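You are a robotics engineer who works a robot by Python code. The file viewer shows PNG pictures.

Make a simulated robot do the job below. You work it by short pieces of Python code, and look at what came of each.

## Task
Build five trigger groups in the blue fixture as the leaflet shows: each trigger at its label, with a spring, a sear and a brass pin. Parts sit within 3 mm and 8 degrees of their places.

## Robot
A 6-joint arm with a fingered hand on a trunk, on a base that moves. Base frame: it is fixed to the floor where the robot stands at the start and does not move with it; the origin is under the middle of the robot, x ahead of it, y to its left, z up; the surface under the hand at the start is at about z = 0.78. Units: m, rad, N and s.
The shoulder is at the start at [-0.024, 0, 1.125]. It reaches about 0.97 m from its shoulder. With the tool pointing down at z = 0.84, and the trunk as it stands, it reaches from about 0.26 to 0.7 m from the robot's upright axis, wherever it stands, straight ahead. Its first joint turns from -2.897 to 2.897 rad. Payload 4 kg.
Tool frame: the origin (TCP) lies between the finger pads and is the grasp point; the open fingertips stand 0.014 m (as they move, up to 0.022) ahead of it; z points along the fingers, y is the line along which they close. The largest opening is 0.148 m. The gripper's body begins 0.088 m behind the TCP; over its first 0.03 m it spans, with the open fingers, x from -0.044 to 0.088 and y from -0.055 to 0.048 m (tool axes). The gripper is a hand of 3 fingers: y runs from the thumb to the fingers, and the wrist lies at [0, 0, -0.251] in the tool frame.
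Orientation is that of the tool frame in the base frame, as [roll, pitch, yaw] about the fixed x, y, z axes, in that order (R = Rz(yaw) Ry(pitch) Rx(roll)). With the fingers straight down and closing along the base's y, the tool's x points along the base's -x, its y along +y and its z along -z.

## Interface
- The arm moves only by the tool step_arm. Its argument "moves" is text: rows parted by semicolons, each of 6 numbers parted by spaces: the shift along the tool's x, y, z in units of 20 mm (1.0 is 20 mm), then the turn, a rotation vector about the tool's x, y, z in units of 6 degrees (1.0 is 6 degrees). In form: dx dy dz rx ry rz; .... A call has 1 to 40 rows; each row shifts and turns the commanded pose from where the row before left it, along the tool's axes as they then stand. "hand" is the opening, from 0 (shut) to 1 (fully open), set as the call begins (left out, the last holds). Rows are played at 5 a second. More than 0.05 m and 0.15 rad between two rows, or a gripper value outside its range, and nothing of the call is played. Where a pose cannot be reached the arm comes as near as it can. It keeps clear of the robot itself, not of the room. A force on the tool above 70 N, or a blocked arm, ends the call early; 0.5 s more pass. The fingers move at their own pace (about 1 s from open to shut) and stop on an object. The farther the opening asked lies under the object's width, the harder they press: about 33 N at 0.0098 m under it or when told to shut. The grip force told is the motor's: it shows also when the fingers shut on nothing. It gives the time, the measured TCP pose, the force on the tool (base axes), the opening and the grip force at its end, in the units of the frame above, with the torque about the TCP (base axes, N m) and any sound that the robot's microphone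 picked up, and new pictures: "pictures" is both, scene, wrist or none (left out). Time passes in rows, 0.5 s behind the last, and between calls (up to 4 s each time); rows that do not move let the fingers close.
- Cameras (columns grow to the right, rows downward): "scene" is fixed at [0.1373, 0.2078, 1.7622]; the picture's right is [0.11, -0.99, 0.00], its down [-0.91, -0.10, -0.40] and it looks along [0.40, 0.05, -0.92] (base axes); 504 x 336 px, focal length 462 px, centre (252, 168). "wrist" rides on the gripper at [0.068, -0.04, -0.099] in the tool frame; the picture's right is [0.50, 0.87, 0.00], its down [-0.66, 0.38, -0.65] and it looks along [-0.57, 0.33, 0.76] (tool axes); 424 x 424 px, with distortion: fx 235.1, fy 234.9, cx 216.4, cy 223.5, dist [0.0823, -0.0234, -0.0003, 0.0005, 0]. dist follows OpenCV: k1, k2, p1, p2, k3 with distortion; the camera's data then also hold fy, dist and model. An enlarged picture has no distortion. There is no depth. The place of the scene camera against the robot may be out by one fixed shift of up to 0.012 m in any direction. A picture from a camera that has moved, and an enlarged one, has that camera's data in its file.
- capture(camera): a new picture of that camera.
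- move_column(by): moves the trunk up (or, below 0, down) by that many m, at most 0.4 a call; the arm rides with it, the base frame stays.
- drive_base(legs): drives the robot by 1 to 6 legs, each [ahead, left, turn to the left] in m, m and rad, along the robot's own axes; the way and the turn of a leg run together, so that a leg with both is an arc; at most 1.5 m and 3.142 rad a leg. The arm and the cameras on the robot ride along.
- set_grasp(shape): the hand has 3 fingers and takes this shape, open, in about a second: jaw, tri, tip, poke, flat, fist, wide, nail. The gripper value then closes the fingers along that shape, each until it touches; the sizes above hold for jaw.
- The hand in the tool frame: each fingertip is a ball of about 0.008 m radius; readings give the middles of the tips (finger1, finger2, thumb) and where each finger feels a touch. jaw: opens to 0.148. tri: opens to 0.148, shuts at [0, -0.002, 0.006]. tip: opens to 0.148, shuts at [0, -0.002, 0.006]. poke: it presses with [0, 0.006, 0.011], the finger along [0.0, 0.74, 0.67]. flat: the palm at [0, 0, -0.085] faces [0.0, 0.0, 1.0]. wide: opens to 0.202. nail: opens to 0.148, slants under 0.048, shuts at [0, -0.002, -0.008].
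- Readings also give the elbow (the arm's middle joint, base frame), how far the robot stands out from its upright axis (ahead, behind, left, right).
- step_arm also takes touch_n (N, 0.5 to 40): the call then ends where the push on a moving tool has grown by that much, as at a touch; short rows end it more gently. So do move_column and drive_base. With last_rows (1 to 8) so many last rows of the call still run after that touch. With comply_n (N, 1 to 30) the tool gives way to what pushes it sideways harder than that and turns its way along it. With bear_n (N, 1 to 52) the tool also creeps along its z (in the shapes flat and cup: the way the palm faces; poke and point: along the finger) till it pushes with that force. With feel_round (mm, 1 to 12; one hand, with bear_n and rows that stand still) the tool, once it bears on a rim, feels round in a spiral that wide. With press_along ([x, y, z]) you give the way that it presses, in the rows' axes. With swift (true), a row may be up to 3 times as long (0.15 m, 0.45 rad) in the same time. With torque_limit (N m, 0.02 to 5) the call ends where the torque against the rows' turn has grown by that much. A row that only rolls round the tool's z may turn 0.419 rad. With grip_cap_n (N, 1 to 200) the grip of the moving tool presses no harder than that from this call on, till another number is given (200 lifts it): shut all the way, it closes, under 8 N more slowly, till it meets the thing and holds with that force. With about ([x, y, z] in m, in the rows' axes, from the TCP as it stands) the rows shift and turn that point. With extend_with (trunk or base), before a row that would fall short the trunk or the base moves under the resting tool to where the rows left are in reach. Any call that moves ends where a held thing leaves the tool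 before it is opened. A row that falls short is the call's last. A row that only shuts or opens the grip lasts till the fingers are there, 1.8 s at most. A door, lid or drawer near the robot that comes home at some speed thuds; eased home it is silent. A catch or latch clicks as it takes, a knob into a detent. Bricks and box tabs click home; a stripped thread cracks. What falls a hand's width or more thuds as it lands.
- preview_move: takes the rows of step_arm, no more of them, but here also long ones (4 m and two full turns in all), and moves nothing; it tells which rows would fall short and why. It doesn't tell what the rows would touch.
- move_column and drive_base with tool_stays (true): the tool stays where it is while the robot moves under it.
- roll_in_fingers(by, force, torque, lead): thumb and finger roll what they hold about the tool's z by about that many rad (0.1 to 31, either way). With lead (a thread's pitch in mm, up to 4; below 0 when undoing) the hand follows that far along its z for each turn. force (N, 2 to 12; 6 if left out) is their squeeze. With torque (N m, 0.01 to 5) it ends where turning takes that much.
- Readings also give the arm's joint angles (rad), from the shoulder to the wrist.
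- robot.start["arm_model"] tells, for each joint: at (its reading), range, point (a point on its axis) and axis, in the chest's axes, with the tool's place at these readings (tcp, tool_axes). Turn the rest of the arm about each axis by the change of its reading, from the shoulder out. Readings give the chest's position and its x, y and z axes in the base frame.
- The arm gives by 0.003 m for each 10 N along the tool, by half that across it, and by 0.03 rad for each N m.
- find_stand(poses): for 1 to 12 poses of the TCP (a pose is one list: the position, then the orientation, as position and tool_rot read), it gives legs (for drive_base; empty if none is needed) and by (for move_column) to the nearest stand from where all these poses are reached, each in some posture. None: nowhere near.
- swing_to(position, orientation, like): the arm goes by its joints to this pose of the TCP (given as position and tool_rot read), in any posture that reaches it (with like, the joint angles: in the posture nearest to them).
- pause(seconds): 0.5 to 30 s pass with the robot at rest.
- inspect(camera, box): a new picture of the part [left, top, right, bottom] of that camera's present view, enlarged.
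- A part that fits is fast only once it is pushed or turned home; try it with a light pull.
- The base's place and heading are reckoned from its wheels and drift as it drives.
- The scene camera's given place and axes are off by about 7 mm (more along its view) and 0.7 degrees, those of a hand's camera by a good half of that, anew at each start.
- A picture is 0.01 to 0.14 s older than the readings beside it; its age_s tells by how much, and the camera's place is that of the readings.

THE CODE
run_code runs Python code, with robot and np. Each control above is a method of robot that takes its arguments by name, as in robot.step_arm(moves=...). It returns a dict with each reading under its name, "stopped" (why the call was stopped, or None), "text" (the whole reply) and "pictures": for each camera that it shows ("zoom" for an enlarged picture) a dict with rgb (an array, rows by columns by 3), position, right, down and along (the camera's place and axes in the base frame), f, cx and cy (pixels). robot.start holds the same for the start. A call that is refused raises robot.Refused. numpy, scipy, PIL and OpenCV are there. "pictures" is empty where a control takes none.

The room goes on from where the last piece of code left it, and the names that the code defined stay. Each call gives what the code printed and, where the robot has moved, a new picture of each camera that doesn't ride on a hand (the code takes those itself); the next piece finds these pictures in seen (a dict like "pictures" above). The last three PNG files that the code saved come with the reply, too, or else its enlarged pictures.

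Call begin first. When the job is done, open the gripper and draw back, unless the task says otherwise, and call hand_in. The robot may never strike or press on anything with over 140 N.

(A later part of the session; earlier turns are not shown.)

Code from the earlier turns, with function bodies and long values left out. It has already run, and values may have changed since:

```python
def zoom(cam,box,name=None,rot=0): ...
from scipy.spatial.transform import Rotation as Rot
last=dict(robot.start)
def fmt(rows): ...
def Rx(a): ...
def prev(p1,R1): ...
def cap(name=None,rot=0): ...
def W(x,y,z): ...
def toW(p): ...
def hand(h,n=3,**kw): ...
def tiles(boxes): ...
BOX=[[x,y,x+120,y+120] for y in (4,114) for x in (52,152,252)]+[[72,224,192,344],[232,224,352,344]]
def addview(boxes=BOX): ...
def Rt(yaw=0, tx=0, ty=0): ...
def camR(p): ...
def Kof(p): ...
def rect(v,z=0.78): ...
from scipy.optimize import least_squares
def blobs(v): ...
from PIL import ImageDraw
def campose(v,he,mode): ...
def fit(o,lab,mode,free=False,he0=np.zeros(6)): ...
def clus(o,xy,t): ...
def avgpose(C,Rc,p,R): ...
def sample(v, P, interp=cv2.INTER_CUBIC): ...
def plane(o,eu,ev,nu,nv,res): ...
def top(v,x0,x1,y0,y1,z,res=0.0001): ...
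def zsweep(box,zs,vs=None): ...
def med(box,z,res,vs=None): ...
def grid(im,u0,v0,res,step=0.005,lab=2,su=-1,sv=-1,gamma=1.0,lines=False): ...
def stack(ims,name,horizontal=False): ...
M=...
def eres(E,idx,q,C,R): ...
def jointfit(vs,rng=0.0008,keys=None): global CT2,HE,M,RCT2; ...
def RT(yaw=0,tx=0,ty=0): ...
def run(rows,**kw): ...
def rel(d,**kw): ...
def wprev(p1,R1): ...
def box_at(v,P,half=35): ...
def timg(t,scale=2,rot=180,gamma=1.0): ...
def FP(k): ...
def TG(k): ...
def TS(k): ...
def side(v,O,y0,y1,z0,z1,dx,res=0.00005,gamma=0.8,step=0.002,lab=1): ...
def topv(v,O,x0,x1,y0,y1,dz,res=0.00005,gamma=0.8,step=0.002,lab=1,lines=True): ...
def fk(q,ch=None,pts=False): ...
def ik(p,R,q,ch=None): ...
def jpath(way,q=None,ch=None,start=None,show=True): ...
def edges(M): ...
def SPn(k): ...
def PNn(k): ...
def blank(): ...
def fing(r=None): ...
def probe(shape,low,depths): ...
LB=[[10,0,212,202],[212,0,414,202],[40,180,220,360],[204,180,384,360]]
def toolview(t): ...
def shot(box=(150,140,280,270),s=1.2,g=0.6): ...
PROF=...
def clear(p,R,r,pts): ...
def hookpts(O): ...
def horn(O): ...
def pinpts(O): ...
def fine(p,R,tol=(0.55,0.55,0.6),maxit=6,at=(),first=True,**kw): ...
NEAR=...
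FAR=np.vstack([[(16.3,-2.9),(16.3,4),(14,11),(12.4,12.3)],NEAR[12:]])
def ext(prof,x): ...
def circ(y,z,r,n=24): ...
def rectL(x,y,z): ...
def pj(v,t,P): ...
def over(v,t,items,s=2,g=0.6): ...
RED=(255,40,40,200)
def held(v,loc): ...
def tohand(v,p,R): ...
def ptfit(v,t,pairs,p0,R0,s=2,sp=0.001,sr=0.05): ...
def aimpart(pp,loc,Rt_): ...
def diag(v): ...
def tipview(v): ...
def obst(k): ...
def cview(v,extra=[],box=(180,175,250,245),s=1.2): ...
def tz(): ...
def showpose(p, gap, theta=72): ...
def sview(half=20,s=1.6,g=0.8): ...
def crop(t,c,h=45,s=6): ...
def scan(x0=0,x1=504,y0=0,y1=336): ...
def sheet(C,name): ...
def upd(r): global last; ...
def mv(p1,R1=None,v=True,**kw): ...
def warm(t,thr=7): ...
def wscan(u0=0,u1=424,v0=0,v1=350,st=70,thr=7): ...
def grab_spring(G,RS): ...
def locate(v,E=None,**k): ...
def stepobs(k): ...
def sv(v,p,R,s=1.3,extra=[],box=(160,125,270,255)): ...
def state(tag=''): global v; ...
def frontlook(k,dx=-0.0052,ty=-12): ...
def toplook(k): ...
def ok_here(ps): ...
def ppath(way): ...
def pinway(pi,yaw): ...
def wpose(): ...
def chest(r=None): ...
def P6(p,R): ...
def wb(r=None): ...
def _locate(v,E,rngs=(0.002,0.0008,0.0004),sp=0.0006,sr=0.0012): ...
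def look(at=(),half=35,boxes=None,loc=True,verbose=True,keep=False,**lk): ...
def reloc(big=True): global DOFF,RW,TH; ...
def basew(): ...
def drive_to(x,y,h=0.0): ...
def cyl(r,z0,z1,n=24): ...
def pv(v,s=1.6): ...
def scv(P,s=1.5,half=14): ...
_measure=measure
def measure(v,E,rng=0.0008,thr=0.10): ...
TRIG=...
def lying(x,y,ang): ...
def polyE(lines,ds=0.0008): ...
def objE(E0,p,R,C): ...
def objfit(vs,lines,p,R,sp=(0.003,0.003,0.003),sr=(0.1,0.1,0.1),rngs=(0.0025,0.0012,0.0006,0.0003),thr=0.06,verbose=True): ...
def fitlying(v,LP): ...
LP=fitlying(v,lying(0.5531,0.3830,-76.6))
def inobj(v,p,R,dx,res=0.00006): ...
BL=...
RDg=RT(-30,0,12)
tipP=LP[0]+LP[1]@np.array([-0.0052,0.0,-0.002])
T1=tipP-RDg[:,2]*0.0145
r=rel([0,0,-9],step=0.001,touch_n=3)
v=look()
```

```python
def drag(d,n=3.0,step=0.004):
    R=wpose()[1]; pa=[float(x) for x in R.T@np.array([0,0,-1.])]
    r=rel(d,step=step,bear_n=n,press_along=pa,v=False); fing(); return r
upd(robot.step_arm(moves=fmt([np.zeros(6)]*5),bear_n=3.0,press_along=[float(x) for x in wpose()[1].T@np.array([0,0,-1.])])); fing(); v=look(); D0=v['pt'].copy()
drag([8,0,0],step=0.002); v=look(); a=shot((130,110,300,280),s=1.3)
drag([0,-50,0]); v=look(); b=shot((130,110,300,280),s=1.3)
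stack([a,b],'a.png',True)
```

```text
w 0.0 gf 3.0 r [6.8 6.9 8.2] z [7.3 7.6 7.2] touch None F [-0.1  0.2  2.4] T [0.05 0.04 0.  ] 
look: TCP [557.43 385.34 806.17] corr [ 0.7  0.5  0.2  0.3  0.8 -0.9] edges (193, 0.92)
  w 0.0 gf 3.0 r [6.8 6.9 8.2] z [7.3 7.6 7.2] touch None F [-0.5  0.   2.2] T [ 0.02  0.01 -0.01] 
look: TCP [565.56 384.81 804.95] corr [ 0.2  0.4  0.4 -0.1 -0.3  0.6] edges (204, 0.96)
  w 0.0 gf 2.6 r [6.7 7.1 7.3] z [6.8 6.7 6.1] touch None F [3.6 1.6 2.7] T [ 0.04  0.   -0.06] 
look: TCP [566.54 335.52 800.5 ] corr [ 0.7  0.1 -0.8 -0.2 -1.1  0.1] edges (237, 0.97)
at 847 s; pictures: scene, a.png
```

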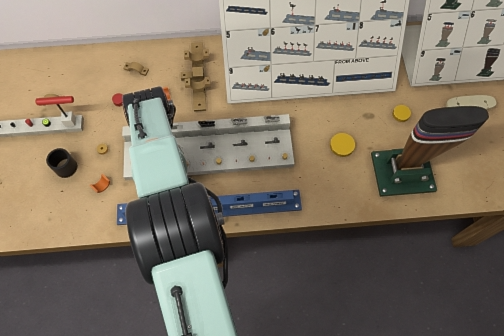

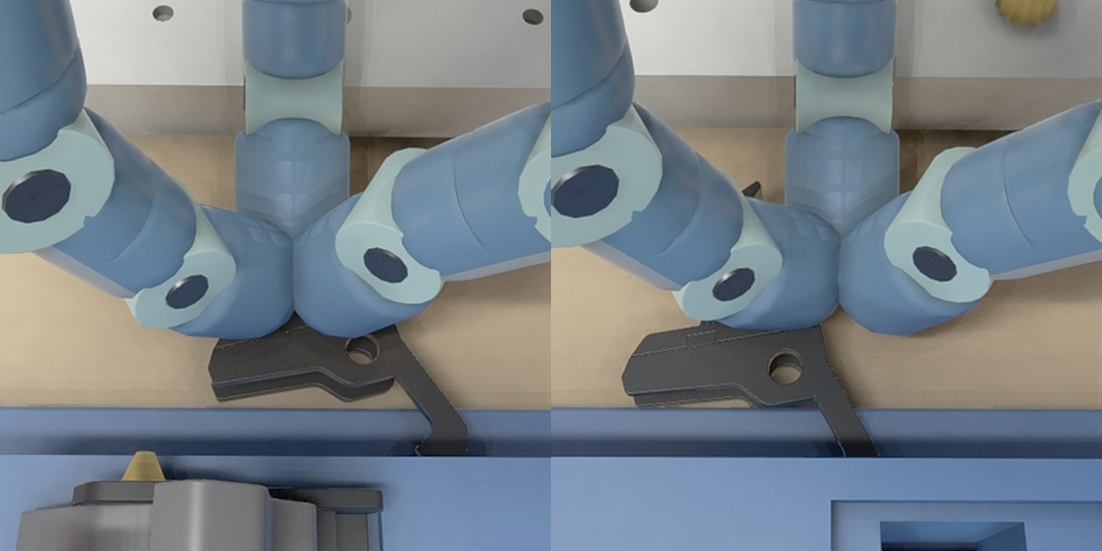

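```python
rel([0,0,90],step=0.01,v=False); mv([0.555,0.33,0.92],RT(-150),v=False)
r=upd(robot.set_grasp(shape='poke')); print(r['fingertips'],r['width'])
v=look(at=[[0.555,0.35,0.788]],half=45)
LP=fitlying(v,lying(0.5540,0.350,-76)); print(LP[0],np.degrees(np.arctan2(LP[1][1,1],LP[1][0,1])))
p=cap(); stack([over(v,v['tiles'][-1],[([TRIG[0],TRIG[4],TRIG[8]],*LP,RED)],s=1.5,g=0.7),timg(p,1.5)],'a.png',True)
```

```text
[[0.0155, 0.008, -0.0301], [-0.0168, 0.0084, -0.0313], [-0.0003, 0.0045, 0.0055]] 0.0
look: TCP [553.55 330.25 919.22] corr [ 0.5  0.4  0.3 -0.1  1.1  1.1] edges (532, 0.95)
fit shift [-2.06  0.53  0.  ] turn [-0.   0.   2.1] n 76 / 246 inl 0.83
[0.5519 0.3505 0.7852] -73.94961131795468
at 856 s; pictures: scene, a.png
```

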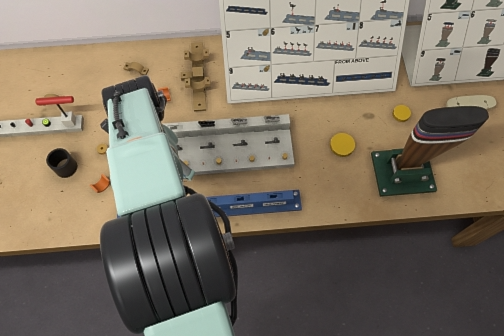

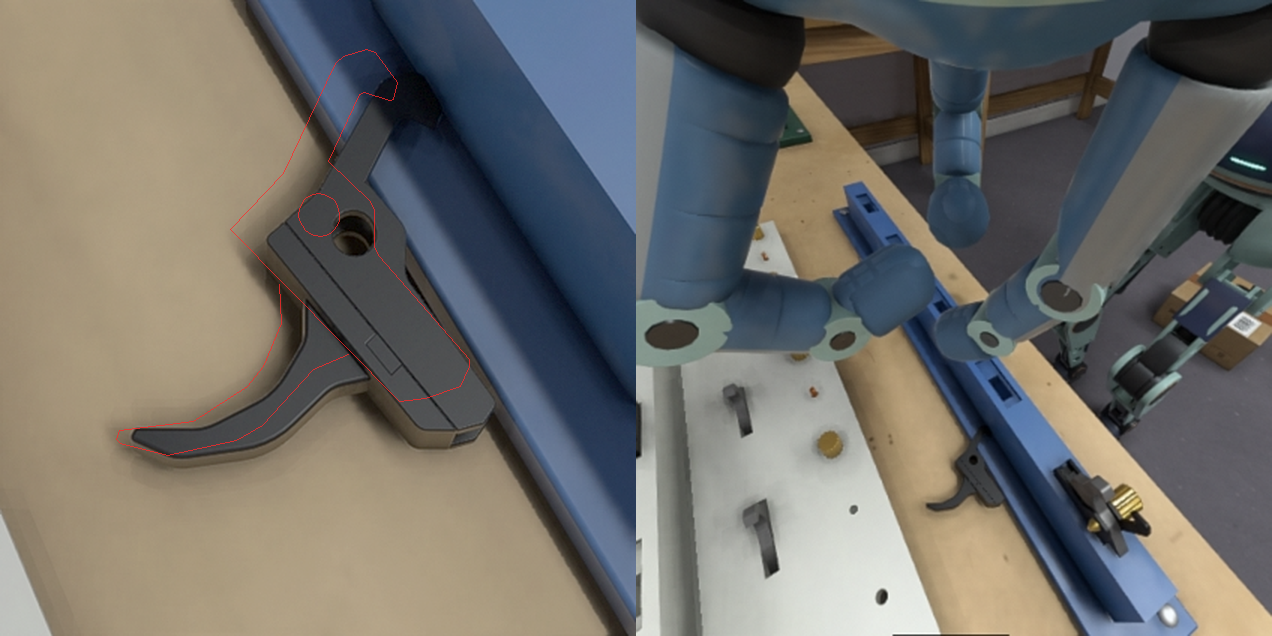

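```python
import time
print(wpose())
print(LP)
```

```text
(array([0.5536, 0.3303, 0.9192]), array([[ 0.8659,  0.5003,  0.0001],
       [ 0.5003, -0.8659, -0.0002],
       [-0.    ,  0.0002, -1.    ]]))
(array([0.5519, 0.3505, 0.7852]), array([[-0.    ,  0.2765, -0.961 ],
       [-0.    , -0.961 , -0.2765],
       [-1.    , -0.    ,  0.    ]]))
at 856 s; pictures: none, as the robot has not moved
```

```python
np.set_printoptions(suppress=True,precision=4,linewidth=160)
for n in ['TRIG','NEAR','FAR','BL','PTS','PKL','SEAR']:
    o=globals()[n]
    print(n,type(o),len(o))
    if isinstance(o,dict):
        for k,x in o.items(): print('  ',k,np.round(np.array(x)*1000,1).tolist())
    else:
        try:
            for x in o: print('  ',np.round(np.array(x)*1000,1).tolist())
        except Exception as e: print(o)
print(LB,BOX)
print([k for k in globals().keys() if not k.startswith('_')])
```

```text
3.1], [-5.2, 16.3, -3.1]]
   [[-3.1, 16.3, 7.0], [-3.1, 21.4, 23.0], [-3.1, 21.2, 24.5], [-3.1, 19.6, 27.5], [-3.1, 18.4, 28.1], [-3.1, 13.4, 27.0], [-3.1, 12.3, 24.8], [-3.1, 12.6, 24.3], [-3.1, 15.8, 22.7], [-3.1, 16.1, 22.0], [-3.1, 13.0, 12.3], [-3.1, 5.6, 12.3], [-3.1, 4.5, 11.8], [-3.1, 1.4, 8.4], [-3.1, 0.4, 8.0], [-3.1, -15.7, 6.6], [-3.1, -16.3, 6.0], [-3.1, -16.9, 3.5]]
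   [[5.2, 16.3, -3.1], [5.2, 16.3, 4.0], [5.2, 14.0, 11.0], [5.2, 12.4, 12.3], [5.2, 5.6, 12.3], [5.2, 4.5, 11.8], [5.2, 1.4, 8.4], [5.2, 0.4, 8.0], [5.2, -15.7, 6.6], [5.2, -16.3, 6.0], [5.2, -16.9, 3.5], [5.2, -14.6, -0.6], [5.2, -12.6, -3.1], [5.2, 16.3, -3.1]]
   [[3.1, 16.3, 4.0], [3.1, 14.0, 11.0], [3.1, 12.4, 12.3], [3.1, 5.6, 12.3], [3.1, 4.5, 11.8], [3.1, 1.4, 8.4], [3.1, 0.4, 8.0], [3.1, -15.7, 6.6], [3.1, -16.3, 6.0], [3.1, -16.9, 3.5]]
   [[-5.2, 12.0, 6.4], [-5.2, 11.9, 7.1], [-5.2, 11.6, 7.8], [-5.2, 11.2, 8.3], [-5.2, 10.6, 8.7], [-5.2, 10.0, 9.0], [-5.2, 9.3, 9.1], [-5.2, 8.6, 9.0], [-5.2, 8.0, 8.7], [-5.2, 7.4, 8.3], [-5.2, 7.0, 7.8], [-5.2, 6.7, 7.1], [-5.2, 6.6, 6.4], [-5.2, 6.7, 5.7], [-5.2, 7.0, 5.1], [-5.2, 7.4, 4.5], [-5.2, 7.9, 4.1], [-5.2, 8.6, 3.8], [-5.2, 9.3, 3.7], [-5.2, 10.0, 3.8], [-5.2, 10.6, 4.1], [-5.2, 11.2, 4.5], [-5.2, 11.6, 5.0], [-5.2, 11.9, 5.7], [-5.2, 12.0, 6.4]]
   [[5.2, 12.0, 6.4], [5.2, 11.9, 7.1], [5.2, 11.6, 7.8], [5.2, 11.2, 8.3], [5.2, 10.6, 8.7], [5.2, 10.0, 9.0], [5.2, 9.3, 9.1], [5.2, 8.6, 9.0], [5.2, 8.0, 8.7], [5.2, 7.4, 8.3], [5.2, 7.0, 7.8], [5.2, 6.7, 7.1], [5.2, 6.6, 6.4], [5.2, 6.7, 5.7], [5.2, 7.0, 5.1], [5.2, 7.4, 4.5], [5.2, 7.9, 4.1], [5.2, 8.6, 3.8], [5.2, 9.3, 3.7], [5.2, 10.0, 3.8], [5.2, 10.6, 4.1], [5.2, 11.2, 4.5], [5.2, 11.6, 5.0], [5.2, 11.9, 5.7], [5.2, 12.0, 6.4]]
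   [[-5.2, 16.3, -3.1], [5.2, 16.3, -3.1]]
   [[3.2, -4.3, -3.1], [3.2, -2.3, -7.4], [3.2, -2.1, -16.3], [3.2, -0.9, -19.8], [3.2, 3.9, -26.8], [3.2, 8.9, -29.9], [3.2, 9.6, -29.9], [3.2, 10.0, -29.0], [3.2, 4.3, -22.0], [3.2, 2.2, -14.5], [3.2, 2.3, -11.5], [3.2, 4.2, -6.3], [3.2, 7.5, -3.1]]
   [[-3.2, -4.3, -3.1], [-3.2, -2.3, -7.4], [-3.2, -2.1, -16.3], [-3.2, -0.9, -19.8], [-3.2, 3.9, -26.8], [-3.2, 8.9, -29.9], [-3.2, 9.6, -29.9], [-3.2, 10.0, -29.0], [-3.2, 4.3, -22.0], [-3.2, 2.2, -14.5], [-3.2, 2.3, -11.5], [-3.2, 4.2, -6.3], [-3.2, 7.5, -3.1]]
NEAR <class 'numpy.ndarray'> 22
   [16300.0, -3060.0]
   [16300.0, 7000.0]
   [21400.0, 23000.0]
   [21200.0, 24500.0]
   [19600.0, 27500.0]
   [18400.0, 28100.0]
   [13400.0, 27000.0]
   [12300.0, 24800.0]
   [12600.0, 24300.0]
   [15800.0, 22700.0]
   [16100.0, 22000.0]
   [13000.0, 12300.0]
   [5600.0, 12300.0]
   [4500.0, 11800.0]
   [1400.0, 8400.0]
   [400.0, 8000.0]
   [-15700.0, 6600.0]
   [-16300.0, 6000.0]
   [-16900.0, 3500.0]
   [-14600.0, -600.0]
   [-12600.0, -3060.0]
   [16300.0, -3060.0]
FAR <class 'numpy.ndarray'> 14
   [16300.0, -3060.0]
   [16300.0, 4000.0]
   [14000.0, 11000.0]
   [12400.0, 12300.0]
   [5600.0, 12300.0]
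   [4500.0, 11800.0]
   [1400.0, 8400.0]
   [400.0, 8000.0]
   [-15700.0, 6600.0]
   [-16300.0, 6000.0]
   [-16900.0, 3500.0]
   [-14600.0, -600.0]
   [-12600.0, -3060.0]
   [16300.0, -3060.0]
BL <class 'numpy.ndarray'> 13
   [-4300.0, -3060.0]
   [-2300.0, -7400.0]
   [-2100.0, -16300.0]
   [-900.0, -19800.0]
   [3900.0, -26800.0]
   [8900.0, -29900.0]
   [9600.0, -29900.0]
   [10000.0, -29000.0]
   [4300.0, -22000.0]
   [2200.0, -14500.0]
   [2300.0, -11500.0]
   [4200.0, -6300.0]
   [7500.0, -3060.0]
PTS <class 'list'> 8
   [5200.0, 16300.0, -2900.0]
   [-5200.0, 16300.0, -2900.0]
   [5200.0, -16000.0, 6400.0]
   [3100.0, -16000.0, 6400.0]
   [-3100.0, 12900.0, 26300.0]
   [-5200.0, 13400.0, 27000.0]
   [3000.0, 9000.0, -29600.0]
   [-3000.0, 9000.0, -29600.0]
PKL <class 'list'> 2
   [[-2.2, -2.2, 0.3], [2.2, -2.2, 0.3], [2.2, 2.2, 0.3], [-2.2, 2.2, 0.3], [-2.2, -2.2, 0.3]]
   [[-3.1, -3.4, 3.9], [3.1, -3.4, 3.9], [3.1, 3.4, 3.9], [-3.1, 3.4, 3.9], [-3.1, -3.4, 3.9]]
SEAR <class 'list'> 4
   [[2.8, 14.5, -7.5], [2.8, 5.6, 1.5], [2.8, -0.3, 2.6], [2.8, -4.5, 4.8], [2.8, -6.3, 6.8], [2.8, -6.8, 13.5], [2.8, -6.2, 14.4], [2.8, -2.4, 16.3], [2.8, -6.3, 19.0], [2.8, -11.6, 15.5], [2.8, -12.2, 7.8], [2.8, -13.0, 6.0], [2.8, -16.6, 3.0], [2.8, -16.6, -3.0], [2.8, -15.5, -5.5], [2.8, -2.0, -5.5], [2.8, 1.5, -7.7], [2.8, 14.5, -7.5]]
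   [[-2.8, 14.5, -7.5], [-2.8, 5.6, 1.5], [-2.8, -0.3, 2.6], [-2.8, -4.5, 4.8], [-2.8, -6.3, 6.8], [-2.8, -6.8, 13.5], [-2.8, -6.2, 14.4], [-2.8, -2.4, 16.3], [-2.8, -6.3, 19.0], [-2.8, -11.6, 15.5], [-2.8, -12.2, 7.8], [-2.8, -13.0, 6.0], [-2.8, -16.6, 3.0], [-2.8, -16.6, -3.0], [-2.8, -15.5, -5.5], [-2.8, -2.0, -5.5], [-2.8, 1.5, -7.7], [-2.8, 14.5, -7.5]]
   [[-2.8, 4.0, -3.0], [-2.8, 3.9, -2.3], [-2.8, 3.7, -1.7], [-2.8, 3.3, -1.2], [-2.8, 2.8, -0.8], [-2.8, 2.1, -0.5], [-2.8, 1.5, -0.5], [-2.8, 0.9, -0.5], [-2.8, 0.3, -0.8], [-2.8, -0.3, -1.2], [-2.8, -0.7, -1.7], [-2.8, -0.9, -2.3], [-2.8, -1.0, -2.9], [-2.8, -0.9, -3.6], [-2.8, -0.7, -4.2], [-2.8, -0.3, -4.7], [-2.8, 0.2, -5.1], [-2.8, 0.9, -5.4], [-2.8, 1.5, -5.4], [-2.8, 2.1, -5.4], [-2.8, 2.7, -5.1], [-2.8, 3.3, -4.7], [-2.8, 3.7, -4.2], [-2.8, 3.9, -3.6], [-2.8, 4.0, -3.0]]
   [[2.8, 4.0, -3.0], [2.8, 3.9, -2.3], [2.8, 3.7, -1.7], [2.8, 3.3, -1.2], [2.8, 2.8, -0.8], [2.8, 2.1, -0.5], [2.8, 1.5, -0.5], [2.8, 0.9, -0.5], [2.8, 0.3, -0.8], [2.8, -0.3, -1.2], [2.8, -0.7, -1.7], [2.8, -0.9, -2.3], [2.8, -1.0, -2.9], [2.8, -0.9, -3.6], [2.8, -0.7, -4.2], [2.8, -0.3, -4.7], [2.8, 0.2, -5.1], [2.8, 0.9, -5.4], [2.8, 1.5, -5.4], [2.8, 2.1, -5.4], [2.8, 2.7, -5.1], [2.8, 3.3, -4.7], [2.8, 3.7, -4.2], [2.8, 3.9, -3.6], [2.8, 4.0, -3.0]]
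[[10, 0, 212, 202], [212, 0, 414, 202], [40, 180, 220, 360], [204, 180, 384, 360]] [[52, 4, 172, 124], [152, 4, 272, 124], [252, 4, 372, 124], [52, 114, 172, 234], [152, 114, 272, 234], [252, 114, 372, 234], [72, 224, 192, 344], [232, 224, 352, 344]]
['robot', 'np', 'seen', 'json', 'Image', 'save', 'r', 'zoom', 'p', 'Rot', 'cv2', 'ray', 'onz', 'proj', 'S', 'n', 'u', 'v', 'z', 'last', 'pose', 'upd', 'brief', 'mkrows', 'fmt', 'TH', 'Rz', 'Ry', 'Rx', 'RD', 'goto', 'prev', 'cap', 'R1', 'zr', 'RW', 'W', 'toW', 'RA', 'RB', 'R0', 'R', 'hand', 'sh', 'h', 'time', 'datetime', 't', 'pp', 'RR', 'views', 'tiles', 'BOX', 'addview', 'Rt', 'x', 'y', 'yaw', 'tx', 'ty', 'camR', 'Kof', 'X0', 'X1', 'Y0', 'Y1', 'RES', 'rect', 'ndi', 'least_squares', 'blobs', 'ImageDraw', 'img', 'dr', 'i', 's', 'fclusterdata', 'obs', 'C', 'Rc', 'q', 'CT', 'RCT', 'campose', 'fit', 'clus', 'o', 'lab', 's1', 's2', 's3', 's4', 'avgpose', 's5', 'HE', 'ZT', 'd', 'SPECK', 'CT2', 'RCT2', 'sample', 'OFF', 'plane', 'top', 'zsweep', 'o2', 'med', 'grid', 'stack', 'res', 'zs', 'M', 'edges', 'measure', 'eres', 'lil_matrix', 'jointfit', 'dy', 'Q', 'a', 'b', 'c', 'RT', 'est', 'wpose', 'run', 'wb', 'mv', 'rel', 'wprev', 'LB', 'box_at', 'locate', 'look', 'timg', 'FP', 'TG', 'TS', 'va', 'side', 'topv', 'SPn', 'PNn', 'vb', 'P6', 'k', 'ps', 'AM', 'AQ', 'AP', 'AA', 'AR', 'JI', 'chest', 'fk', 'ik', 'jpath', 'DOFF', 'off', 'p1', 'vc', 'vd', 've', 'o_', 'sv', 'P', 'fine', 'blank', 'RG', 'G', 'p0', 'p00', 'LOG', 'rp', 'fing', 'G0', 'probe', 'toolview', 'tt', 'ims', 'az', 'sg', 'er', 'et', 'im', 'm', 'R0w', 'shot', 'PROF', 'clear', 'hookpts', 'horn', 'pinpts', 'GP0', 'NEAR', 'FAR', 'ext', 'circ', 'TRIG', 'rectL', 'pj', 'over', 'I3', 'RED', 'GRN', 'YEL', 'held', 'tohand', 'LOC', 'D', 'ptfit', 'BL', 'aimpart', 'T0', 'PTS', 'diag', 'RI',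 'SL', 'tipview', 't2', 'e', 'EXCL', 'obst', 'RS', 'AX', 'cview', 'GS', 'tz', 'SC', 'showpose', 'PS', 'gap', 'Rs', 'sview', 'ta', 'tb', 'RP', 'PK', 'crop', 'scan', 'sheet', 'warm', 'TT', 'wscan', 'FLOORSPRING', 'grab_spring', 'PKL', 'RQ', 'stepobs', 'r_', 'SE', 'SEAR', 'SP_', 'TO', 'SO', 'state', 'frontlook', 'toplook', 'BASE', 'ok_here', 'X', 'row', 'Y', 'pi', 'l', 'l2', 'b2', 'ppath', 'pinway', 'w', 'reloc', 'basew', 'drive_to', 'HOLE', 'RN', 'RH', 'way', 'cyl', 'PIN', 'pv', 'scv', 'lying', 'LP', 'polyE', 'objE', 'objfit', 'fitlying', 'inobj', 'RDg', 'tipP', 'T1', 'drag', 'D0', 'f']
at 856 s; pictures: none, as the robot has not moved
```

```python
print(np.round(TRIG[0]*1000,1).tolist()); print(M); print(np.round(PROF,1).tolist())
v=look(at=[np.array([0.553,0.355,0.787])],half=50)
LP=fitlying(v,lying(0.550,0.3555,-83))
print(LP[0],np.degrees(np.arctan2(LP[1][1,1],LP[1][0,1])))
a=over(v,v['tiles'][-1],[([TRIG[0],TRIG[4],TRIG[8]],*LP,RED)],s=1.5)
b=timg(zoom('wrist',[0,0,424,424]),1.5,gamma=0.7)
stack([a,b],'a.png',True)
```

```text
[[-5.2, 16.3, -3.1], [-5.2, 16.3, 7.0], [-5.2, 21.4, 23.0], [-5.2, 21.2, 24.5], [-5.2, 19.6, 27.5], [-5.2, 18.4, 28.1], [-5.2, 13.4, 27.0], [-5.2, 12.3, 24.8], [-5.2, 12.6, 24.3], [-5.2, 15.8, 22.7], [-5.2, 16.1, 22.0], [-5.2, 13.0, 12.3], [-5.2, 5.6, 12.3], [-5.2, 4.5, 11.8], [-5.2, 1.4, 8.4], [-5.2, 0.4, 8.0], [-5.2, -15.7, 6.6], [-5.2, -16.3, 6.0], [-5.2, -16.9, 3.5], [-5.2, -14.6, -0.6], [-5.2, -12.6, -3.1], [-5.2, 16.3, -3.1]]
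{'fx': np.float64(0.5158894651989923), 'fy': np.float64(0.248930535342509), 'fyaw': np.float64(0.0), 'fz': np.float64(0.8241314253367152), 'fp': np.float64(0.07191276632873049), 'pL': np.float64(0.017195608739436596), 'pW': np.float64(0.005607855665196315), 'bW': np.float64(0.01000606388365933), 'bY1': np.float64(0.18638360808741403), 'bY0': np.float64(-0.18317692011223471), 'ffz': np.float64(0.82106944237504), 'sY1': np.float64(0.011615123371867132), 'sY0': np.float64(-0.004580650016188348), 'sW': np.float64(0.003719261433966375), 'tx': np.float64(0.658686746491934), 'ty': np.float64(0.24693195950500227), 'tyaw': np.float64(-5.349647393558272e-05), 'tz': np.float64(0.7981779120758814), 'tp': np.float64(0.07590874542907386), 'qL': np.float64(0.017576232233641357), 'qW': np.float64(0.0032890999135602914), 'tF': np.float64(-0.059930368297945735), 'tY1': np.float64(0.19338796110132586), 'tY0': np.float64(-0.1961731381961001), 'sz': np.float64(0.8181312154815014), 'sF': np.float64(0.03594630341528264), 'sB': np.float64(0.059958928676225855), 'gX': np.float64(0.04790961648094778), 'gY': np.float64(-0.003733644715175638), 'gW': 0.00582}
[[-6.300000190734863, -14.0], [-6.300000190734863, -4.0], [-3.0, -0.800000011920929], [0.0, 0.0], [15.0, -5.0], [22.0, -8.0], [28.5, -13.0], [29.0, -21.0], [46.0, -42.0], [46.0, -100.0], [28.0, -100.0], [28.0, -45.0], [14.0, -28.0], [0.0, -19.0]]
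look: TCP [553.55 330.25 919.22] corr [ 0.5  0.4  0.3 -0.1  1.1  1.1] edges (527, 0.95)
fit shift [ 0.32 -1.25 -0.  ] turn [ 0.  -0.   3.6] n 192 / 246 inl 0.85
[0.5503 0.3543 0.7852] -79.43951718358731
at 856 s; pictures: scene, a.png
```

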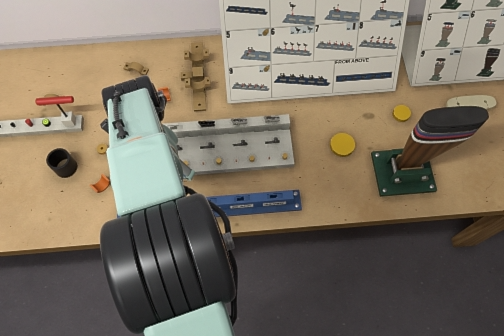

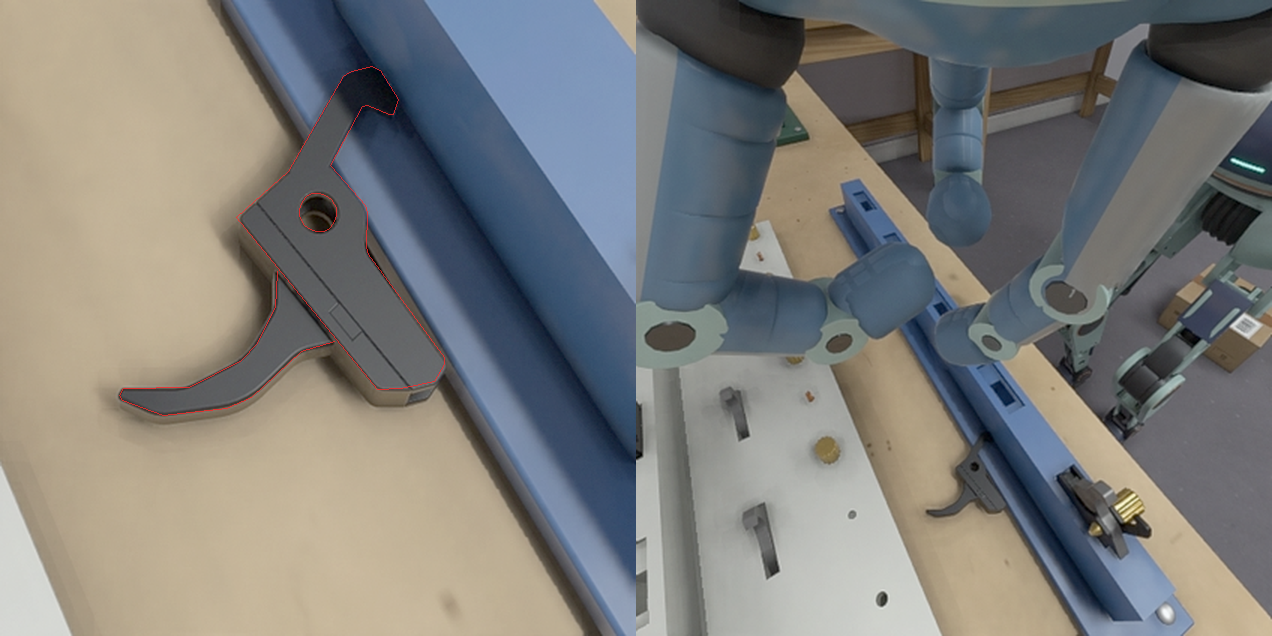

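```python
v=look(boxes=BOX+[[0,100,212,312],[212,100,424,312],[0,212,212,424],[212,212,424,424]],verbose=True)
ims=[]
for az in (30,-90):
    er=v['Rt']@np.array([np.cos(np.radians(az)),np.sin(np.radians(az)),0]); ez=v['Rt'][:,2]
    res=0.0002
    im,m=sample(v,plane(v['pt']+er*0.09+ez*(-0.09),-er,ez,int(0.11/res),int(0.11/res),res))
    ims.append(grid(im,0.09,0.09,res,step=0.01,lab=1,gamma=0.7,lines=True))
stack(ims,'a.png',True)
```

```text
look: TCP [553.5 330.2 919.2] corr [0.4 0.3 0.3 0.3 0.7 1.1] edges (528, 0.97)
at 857 s; pictures: scene, a.png
```

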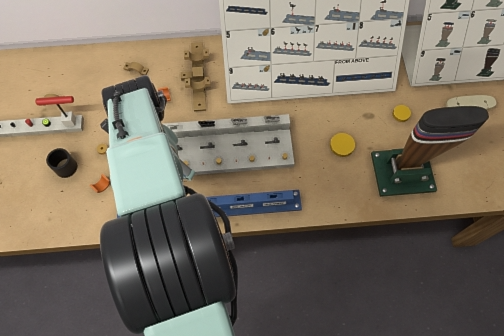

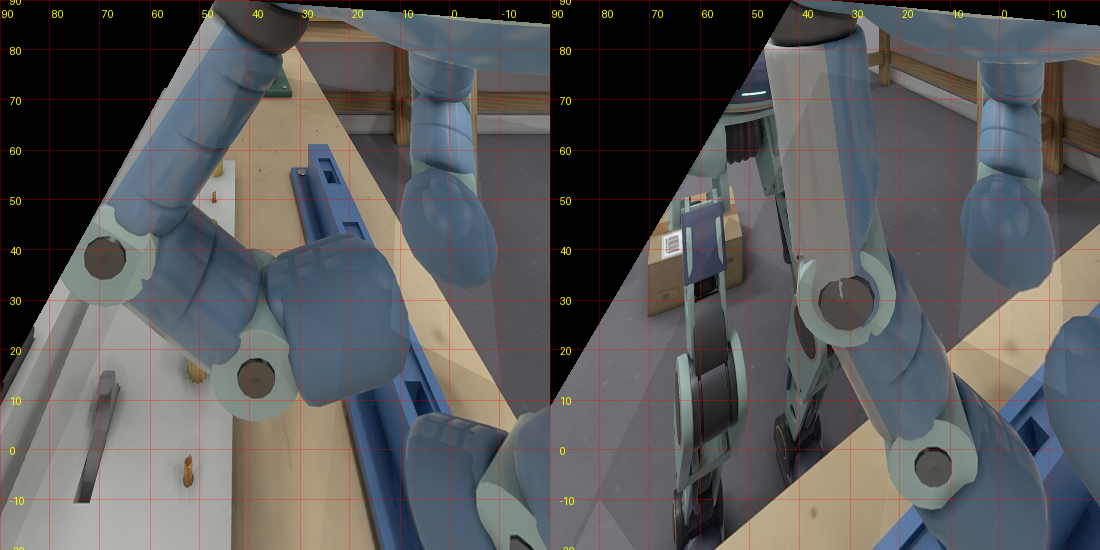

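```python
def fingerpts(shape):
    # spheres (tool frame, mm): centre, radius
    out=[]
    for az,chain in shape:
        er=np.array([np.cos(np.radians(az)),np.sin(np.radians(az)),0]); et=np.array([-er[1],er[0],0])
        for (r0,h0,a0),(r1,h1,a1) in zip(chain[:-1],chain[1:]):
            for s in np.linspace(0,1,8):
                r_,h_,a_=r0+(r1-r0)*s,h0+(h1-h0)*s,a0+(a1-a0)*s
                for w_ in (-3.5,0,3.5): out.append(np.r_[er*r_+[0,0,-h_]+et*w_*(a_>8.01),a_])
    return np.array(out)
POKE=fingerpts([(30,[(37,90,9),(64.6,46.9,9),(38.6,26.8,8.5),(18,30,8.5)]),(150,[(37,90,9),(64.6,46.9,9),(38.6,26.8,8.5),(18,30,8.5)]),(-90,[(37,90,9),(32.3,39.7,9),(17.8,11.6,8.5),(-4.5,-5.5,8)])])
def boxd(P,lo,hi):
    d=np.maximum(np.array(lo)-P,P-np.array(hi)); return np.linalg.norm(np.maximum(d,0),axis=1)+np.minimum(d.max(1),0)
BOXES={'block':([505.9,65,780],[525.9,436,824.2]),'plate':([492,45,780],[540,455,786]),'tray':([598.7,50,780],[719,441,798.2]),'pins':([609,50,780],[623,360,811.5]),'table':([0,-1000,700],[2000,1000,780])}
def clr(SP,p,R,B=None):
    P=SP[:,:3]@R.T+p*1000
    return {k:round(float((boxd(P,*b)-SP[:,3]).min()),1) for k,b in (B or BOXES).items()}
print([np.round(PNn(k),4) for k in range(5)],[np.round(SPn(k),4) for k in range(5)],[np.round(TS(k),4) for k in range(5)])
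TB=np.array([0,0.0045,0.0055])
for yaw in (-140,-150,-160):
  for ty in (0,3,6):
    for tx in (0,8):
        R=RT(yaw,tx,ty); p=np.array([0.560,0.3,0.7895])-R@TB
        print(yaw,tx,ty,clr(POKE,p,R))
print(RT(0,0,10)[:,2],RT(0,10,0)[:,2])
```

```text
[array([0.6167, 0.3743, 0.7982]), array([0.6167, 0.2984, 0.7982]), array([0.6167, 0.2225, 0.7982]), array([0.6167, 0.1466, 0.7982]), array([0.6167, 0.0707, 0.7982])] [array([0.6167, 0.4103, 0.7982]), array([0.6167, 0.3344, 0.7982]), array([0.6167, 0.2585, 0.7982]), array([0.6167, 0.1826, 0.7982]), array([0.6167, 0.1067, 0.7982])] [array([0.6587, 0.3987, 0.7982]), array([0.6587, 0.3228, 0.7982]), array([0.6587, 0.2469, 0.7982]), array([0.6587, 0.171 , 0.7982]), array([0.6587, 0.0951, 0.7982])]
-140 0 0 {'block': 1.9, 'plate': 7.3, 'tray': 15.3, 'pins': 7.7, 'table': 1.5}
-140 8 0 {'block': 0.7, 'plate': 7.7, 'tray': 15.9, 'pins': 8.3, 'table': 1.5}
-140 0 3 {'block': 4.1, 'plate': 7.9, 'tray': 13.2, 'pins': 5.0, 'table': 1.5}
-140 8 3 {'block': 3.5, 'plate': 8.1, 'tray': 13.9, 'pins': 5.6, 'table': 1.5}
-140 0 6 {'block': 6.3, 'plate': 8.3, 'tray': 11.2, 'pins': 2.2, 'table': 1.5}
-140 8 6 {'block': 6.3, 'plate': 8.5, 'tray': 11.8, 'pins': 2.8, 'table': 1.5}
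-150 0 0 {'block': -1.9, 'plate': 8.0, 'tray': 15.2, 'pins': 7.3, 'table': 1.5}
-150 8 0 {'block': -5.1, 'plate': 8.2, 'tray': 15.0, 'pins': 7.1, 'table': 1.5}
-150 0 3 {'block': 0.5, 'plate': 8.4, 'tray': 13.2, 'pins': 4.6, 'table': 1.5}
-150 8 3 {'block': -2.4, 'plate': 8.6, 'tray': 12.9, 'pins': 4.3, 'table': 1.5}
-150 0 6 {'block': 3.0, 'plate': 8.8, 'tray': 11.1, 'pins': 1.8, 'table': 1.5}
-150 8 6 {'block': 0.4, 'plate': 8.9, 'tray': 10.9, 'pins': 1.6, 'table': 1.5}
-160 0 0 {'block': -5.8, 'plate': 8.6, 'tray': 15.2, 'pins': 7.0, 'table': 1.5}
-160 8 0 {'block': -8.3, 'plate': 8.7, 'tray': 14.1, 'pins': 6.7, 'table': 1.5}
-160 0 3 {'block': -3.6, 'plate': 8.8, 'tray': 13.1, 'pins': 4.2, 'table': 1.5}
-160 8 3 {'block': -6.2, 'plate': 8.9, 'tray': 12.1, 'pins': 3.9, 'table': 1.5}
-160 0 6 {'block': -1.1, 'plate': 9.1, 'tray': 11.0, 'pins': 1.4, 'table': 1.5}
-160 8 6 {'block': -3.6, 'plate': 9.1, 'tray': 10.1, 'pins': 1.1, 'table': 1.5}
[-0.1736  0.     -0.9848] [ 0.      0.1736 -0.9848]
at 857 s; pictures: none, as the robot has not moved
```

```python
RP_=RT(-138,0,2)
def ball(b,R=None): R=RP_ if R is None else R; return np.array(b)-R@TB
B0=np.array([0.5635,0.378,0.7895])
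mv(ball(B0+[0,0,0.06]),RP_,v=False)
v=fine(ball(B0+[0,0,0.025]),RP_,tol=(1,1,1))
r=mv(ball(B0),RP_,step=0.003,touch_n=2.0,v=False); fing()
v=look(at=[np.array([0.553,0.355,0.787])],half=60)
print('ball',v['pt']+v['Rt']@TB)
LP=fitlying(v,LP)
def lshow(v,LP,s=1.5):
    print('trigger',np.round(LP[0]*1000,1),round(np.degrees(np.arctan2(LP[1][1,1],LP[1][0,1])),1),'ball in trig',np.round(LP[1].T@(v['pt']+v['Rt']@TB-LP[0])*1000,1))
    a=over(v,v['tiles'][-1],[([TRIG[0],TRIG[4],TRIG[8]],*LP,RED)],s=s)
    b=timg(zoom('wrist',[0,0,424,424]),s,gamma=0.7)
    stack([a,b],'a.png',True)
lshow(v,LP)
```

```text
err [-0.71  0.04  1.46] [-5.5  3.4 -0.4] 333 F [ 0.  -0.2  0.4]
  err [-0.81 -0.98 -0.53] [-5.6  3.  -0.4] 312 F [-0.1 -0.1  0.7]
  w 0.0 gf 0.0 r [18.7 20.   1.1] z [-33.  -32.6   5.9] touch [None, None, [0.0054, 0.0022, 0.0151]] F [-0.7  0.   1.2] T [ 0.01 -0.    0.  ] 
look: TCP [561.92 381.67 795.42] corr [ 0.1 -0.1  0.2 -0.4 -0.4 -0.4] edges (229, 0.91)
ball [0.5647 0.3783 0.7898]
fit shift [ 0.02  0.06 -0.  ] turn [ 0.  -0.  -0.1] n 140 / 246 inl 0.74
trigger [550.3 354.3 785.2] -79.5 ball in trig [ -4.6 -21.  -18.5]
at 863 s; pictures: scene, a.png
```

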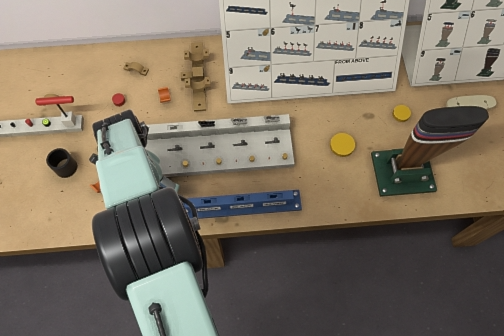

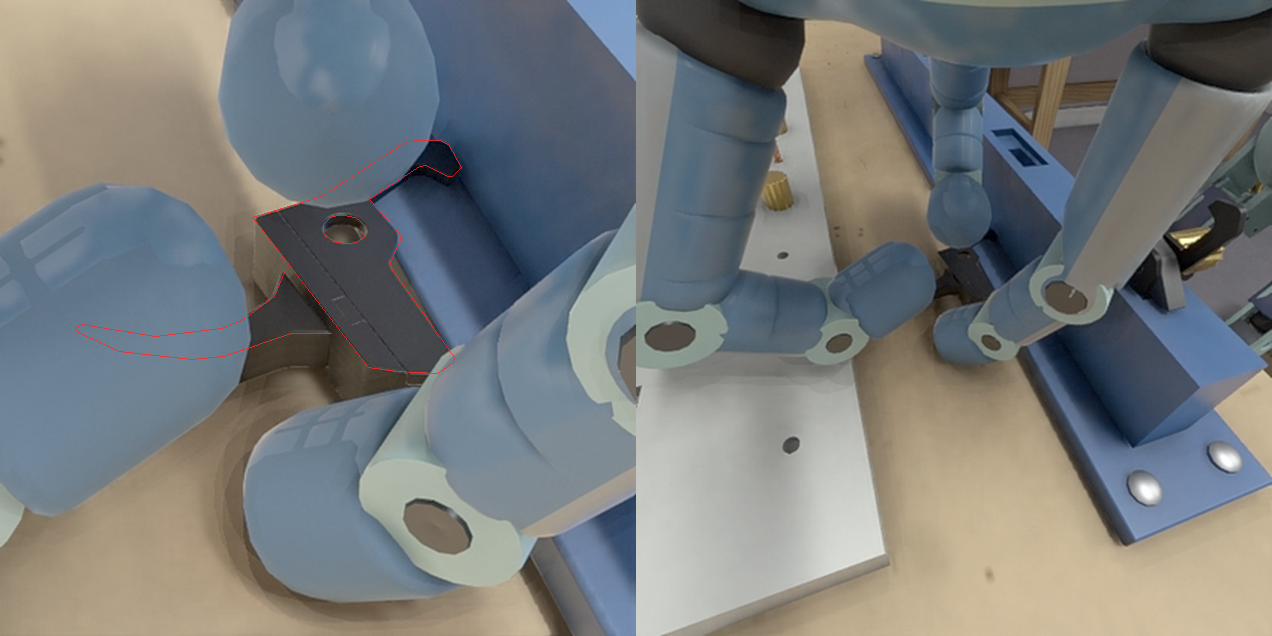

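```python
def push(bx,by,bz=0.7908,dang=0,guess=None):
    global v,LP
    b0=wpose()[0]+wpose()[1]@TB
    r=mv(ball([bx,by,bz]),RP_,step=0.004,touch_n=3.0,v=False); fing()
    v=look(at=[np.array([bx-0.008,by-0.015,0.787])],half=70,verbose=False)
    b=v['pt']+v['Rt']@TB; print('ball',np.round(b*1000,1),v['q'])
    return b
rel([0,0,1.2],v=False)
b=push(0.5635,0.352)
lshow(v,LP)
```

```text
w 0.0 gf 0.1 r [18.7 20.   1.1] z [-33.  -32.6   5.9] touch None F [-0.6  0.6  0.3] T [0.03 0.04 0.06] 
ball [563.5 351.5 790.4] (242, 0.93)
trigger [550.3 354.3 785.2] -79.5 ball in trig [ -5.2   5.1 -12.4]
at 866 s; pictures: scene, a.png
```

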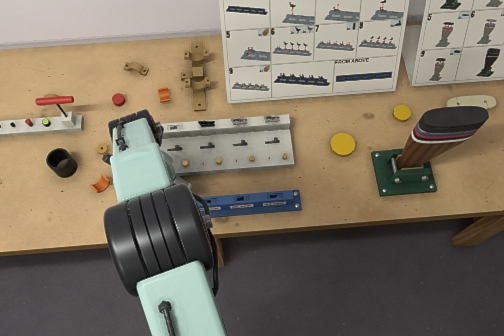

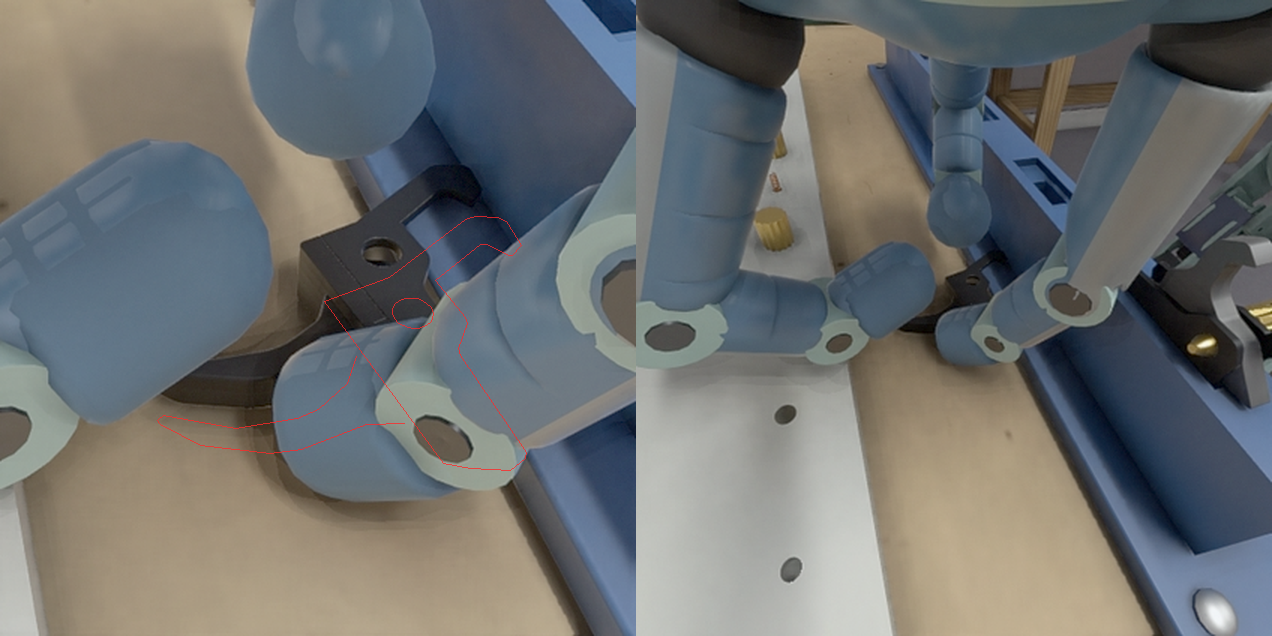

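```python
def fitq(v,LP0):
    p,R=objfit(v,[TRIG[0],TRIG[4],TRIG[8]],*LP0,sp=(0.004,0.004,1e-5),sr=(1e-4,1e-4,0.15),verbose=False)
    E0=polyE([TRIG[0],TRIG[4],TRIG[8]]); E=objE(E0,p,R,v['Cw']); m=_measure(v,E,0.0003,0.06); e=eres(E,*m,v['Cw'],v['Rw'])
    return (p,R),int((np.abs(e)<0.7).sum())
def multifit(v,x,y,angs,d=0.003):
    best=None
    for a in angs:
        for dx,dy in ((0,0),(d,0),(-d,0),(0,d),(0,-d)):
            try: L,n=fitq(v,lying(x+dx,y+dy,a))
            except Exception as e: continue
            if best is None or n>best[1]: best=(L,n)
    print('best n',best[1]); return best[0]
b=push(0.5645,0.312)
t0=time.time(); LP=multifit(v,0.551,0.303,(-75,-62,-50)); print(time.time()-t0)
lshow(v,LP)
```

```text
w 0.0 gf 0.1 r [18.7 20.   1.1] z [-33.  -32.6   5.9] touch None F [-0.4  0.3 -0.3] T [ 0.02 -0.02 -0.03] 
ball [565.1 313.2 790.4] (247, 0.94)
best n 110
10.365429162979126
trigger [550.9 304.7 785.2] -80.9 ball in trig [ -5.2  -6.1 -15.4]
at 868 s; pictures: scene, a.png
```

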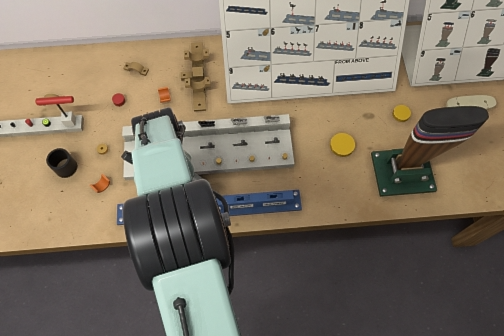

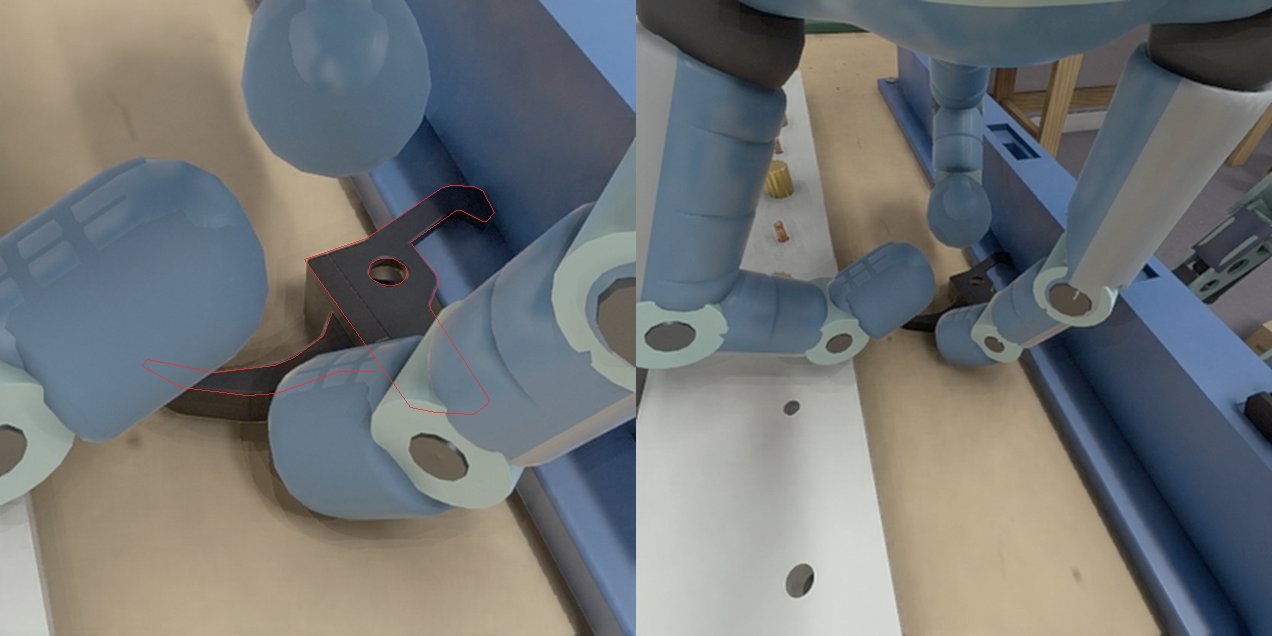

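```python
for by in (0.26,0.20,0.13):
    b1=push(0.5645,by)
    LP=multifit(v,LP[0][0],LP[0][1]+b1[1]-b[1],(np.degrees(np.arctan2(LP[1][1,1],LP[1][0,1])),)); b=b1
    lshow(v,LP)
    if last['stopped'] or abs(b[1]-by)>0.004: break
```

```text
w 0.0 gf 0.1 r [18.7 20.   1.1] z [-33.  -32.6   5.9] touch None F [ 0.5 -0.2  0.4] T [-0.    0.03  0.  ] 
ball [564.5 260.5 791.1] (273, 0.92)
best n 117
trigger [550.9 252.4 785.2] -81.0 ball in trig [ -5.9  -5.9 -14.7]
  w 0.0 gf 0.0 r [18.7 20.   1.1] z [-33.  -32.6   5.9] touch None F [1.6 0.3 0.7] T [ 0.03 -0.02  0.01] 
ball [563.6 199.9 791.1] (279, 0.92)
best n 119
trigger [550.3 191.3 785.2] -79.0 ball in trig [ -5.9  -5.9 -14.6]
  w 0.0 gf 0.1 r [18.7 20.   1.1] z [-33.  -32.6   5.9] touch None F [-0.5  0.3 -0.1] T [0.   0.02 0.02] 
ball [564.2 129.9 790.4] (199, 0.91)
best n 110
trigger [550.4 120.8 785.2] -79.4 ball in trig [ -5.2  -6.4 -15.3]
at 881 s; pictures: scene, a.png
```

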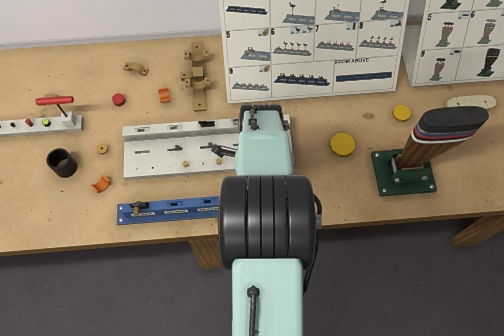

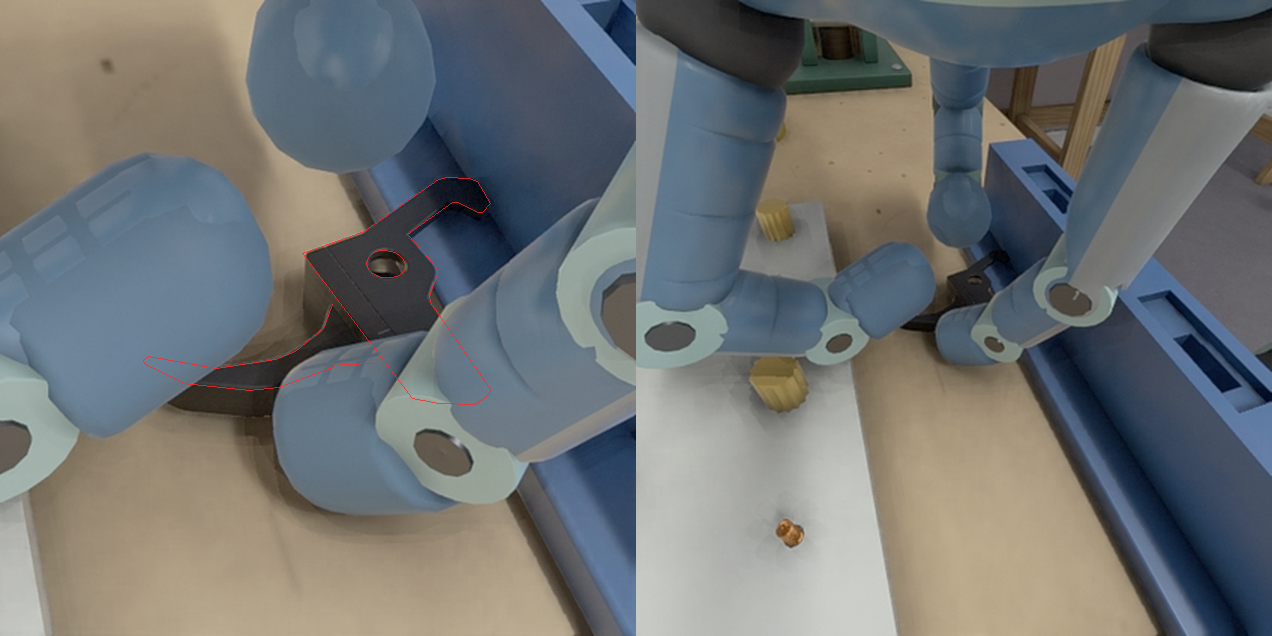

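```python
def lang(LP): return np.degrees(np.arctan2(LP[1][1,1],LP[1][0,1]))
for bx,by in ((0.5665,0.095),(0.5675,0.070)):
    b1=push(bx,by)
    LP=multifit(v,LP[0][0],LP[0][1]+b1[1]-b[1],(lang(LP),lang(LP)+10)); b=b1
    lshow(v,LP)
    if last['stopped'] or abs(b[1]-by)>0.004: break
```

```text
w 0.0 gf 0.0 r [18.7 20.   0.8] z [-33.  -32.6   5.8] touch None F [ 0.5  0.6 -0.1] T [ 0.05  0.03 -0.05] 
ball [565.9  95.  791.6] (99, 0.96)
best n 94
trigger [551.7  87.  785.2] -81.3 ball in trig [ -6.4  -5.8 -15.3]
  w 0.0 gf 0.1 r [18.7 20.   0.2] z [-33.  -32.6   6.2] touch None F [ 0.2  0.3 -0.4] T [-0.01 -0.02  0.02] 
ball [568.4  71.3 791.6] (103, 0.9)
best n 48
trigger [551.4  67.1 785.2] -86.2 ball in trig [ -6.4  -3.  -17.2]
at 886 s; pictures: scene, a.png
```

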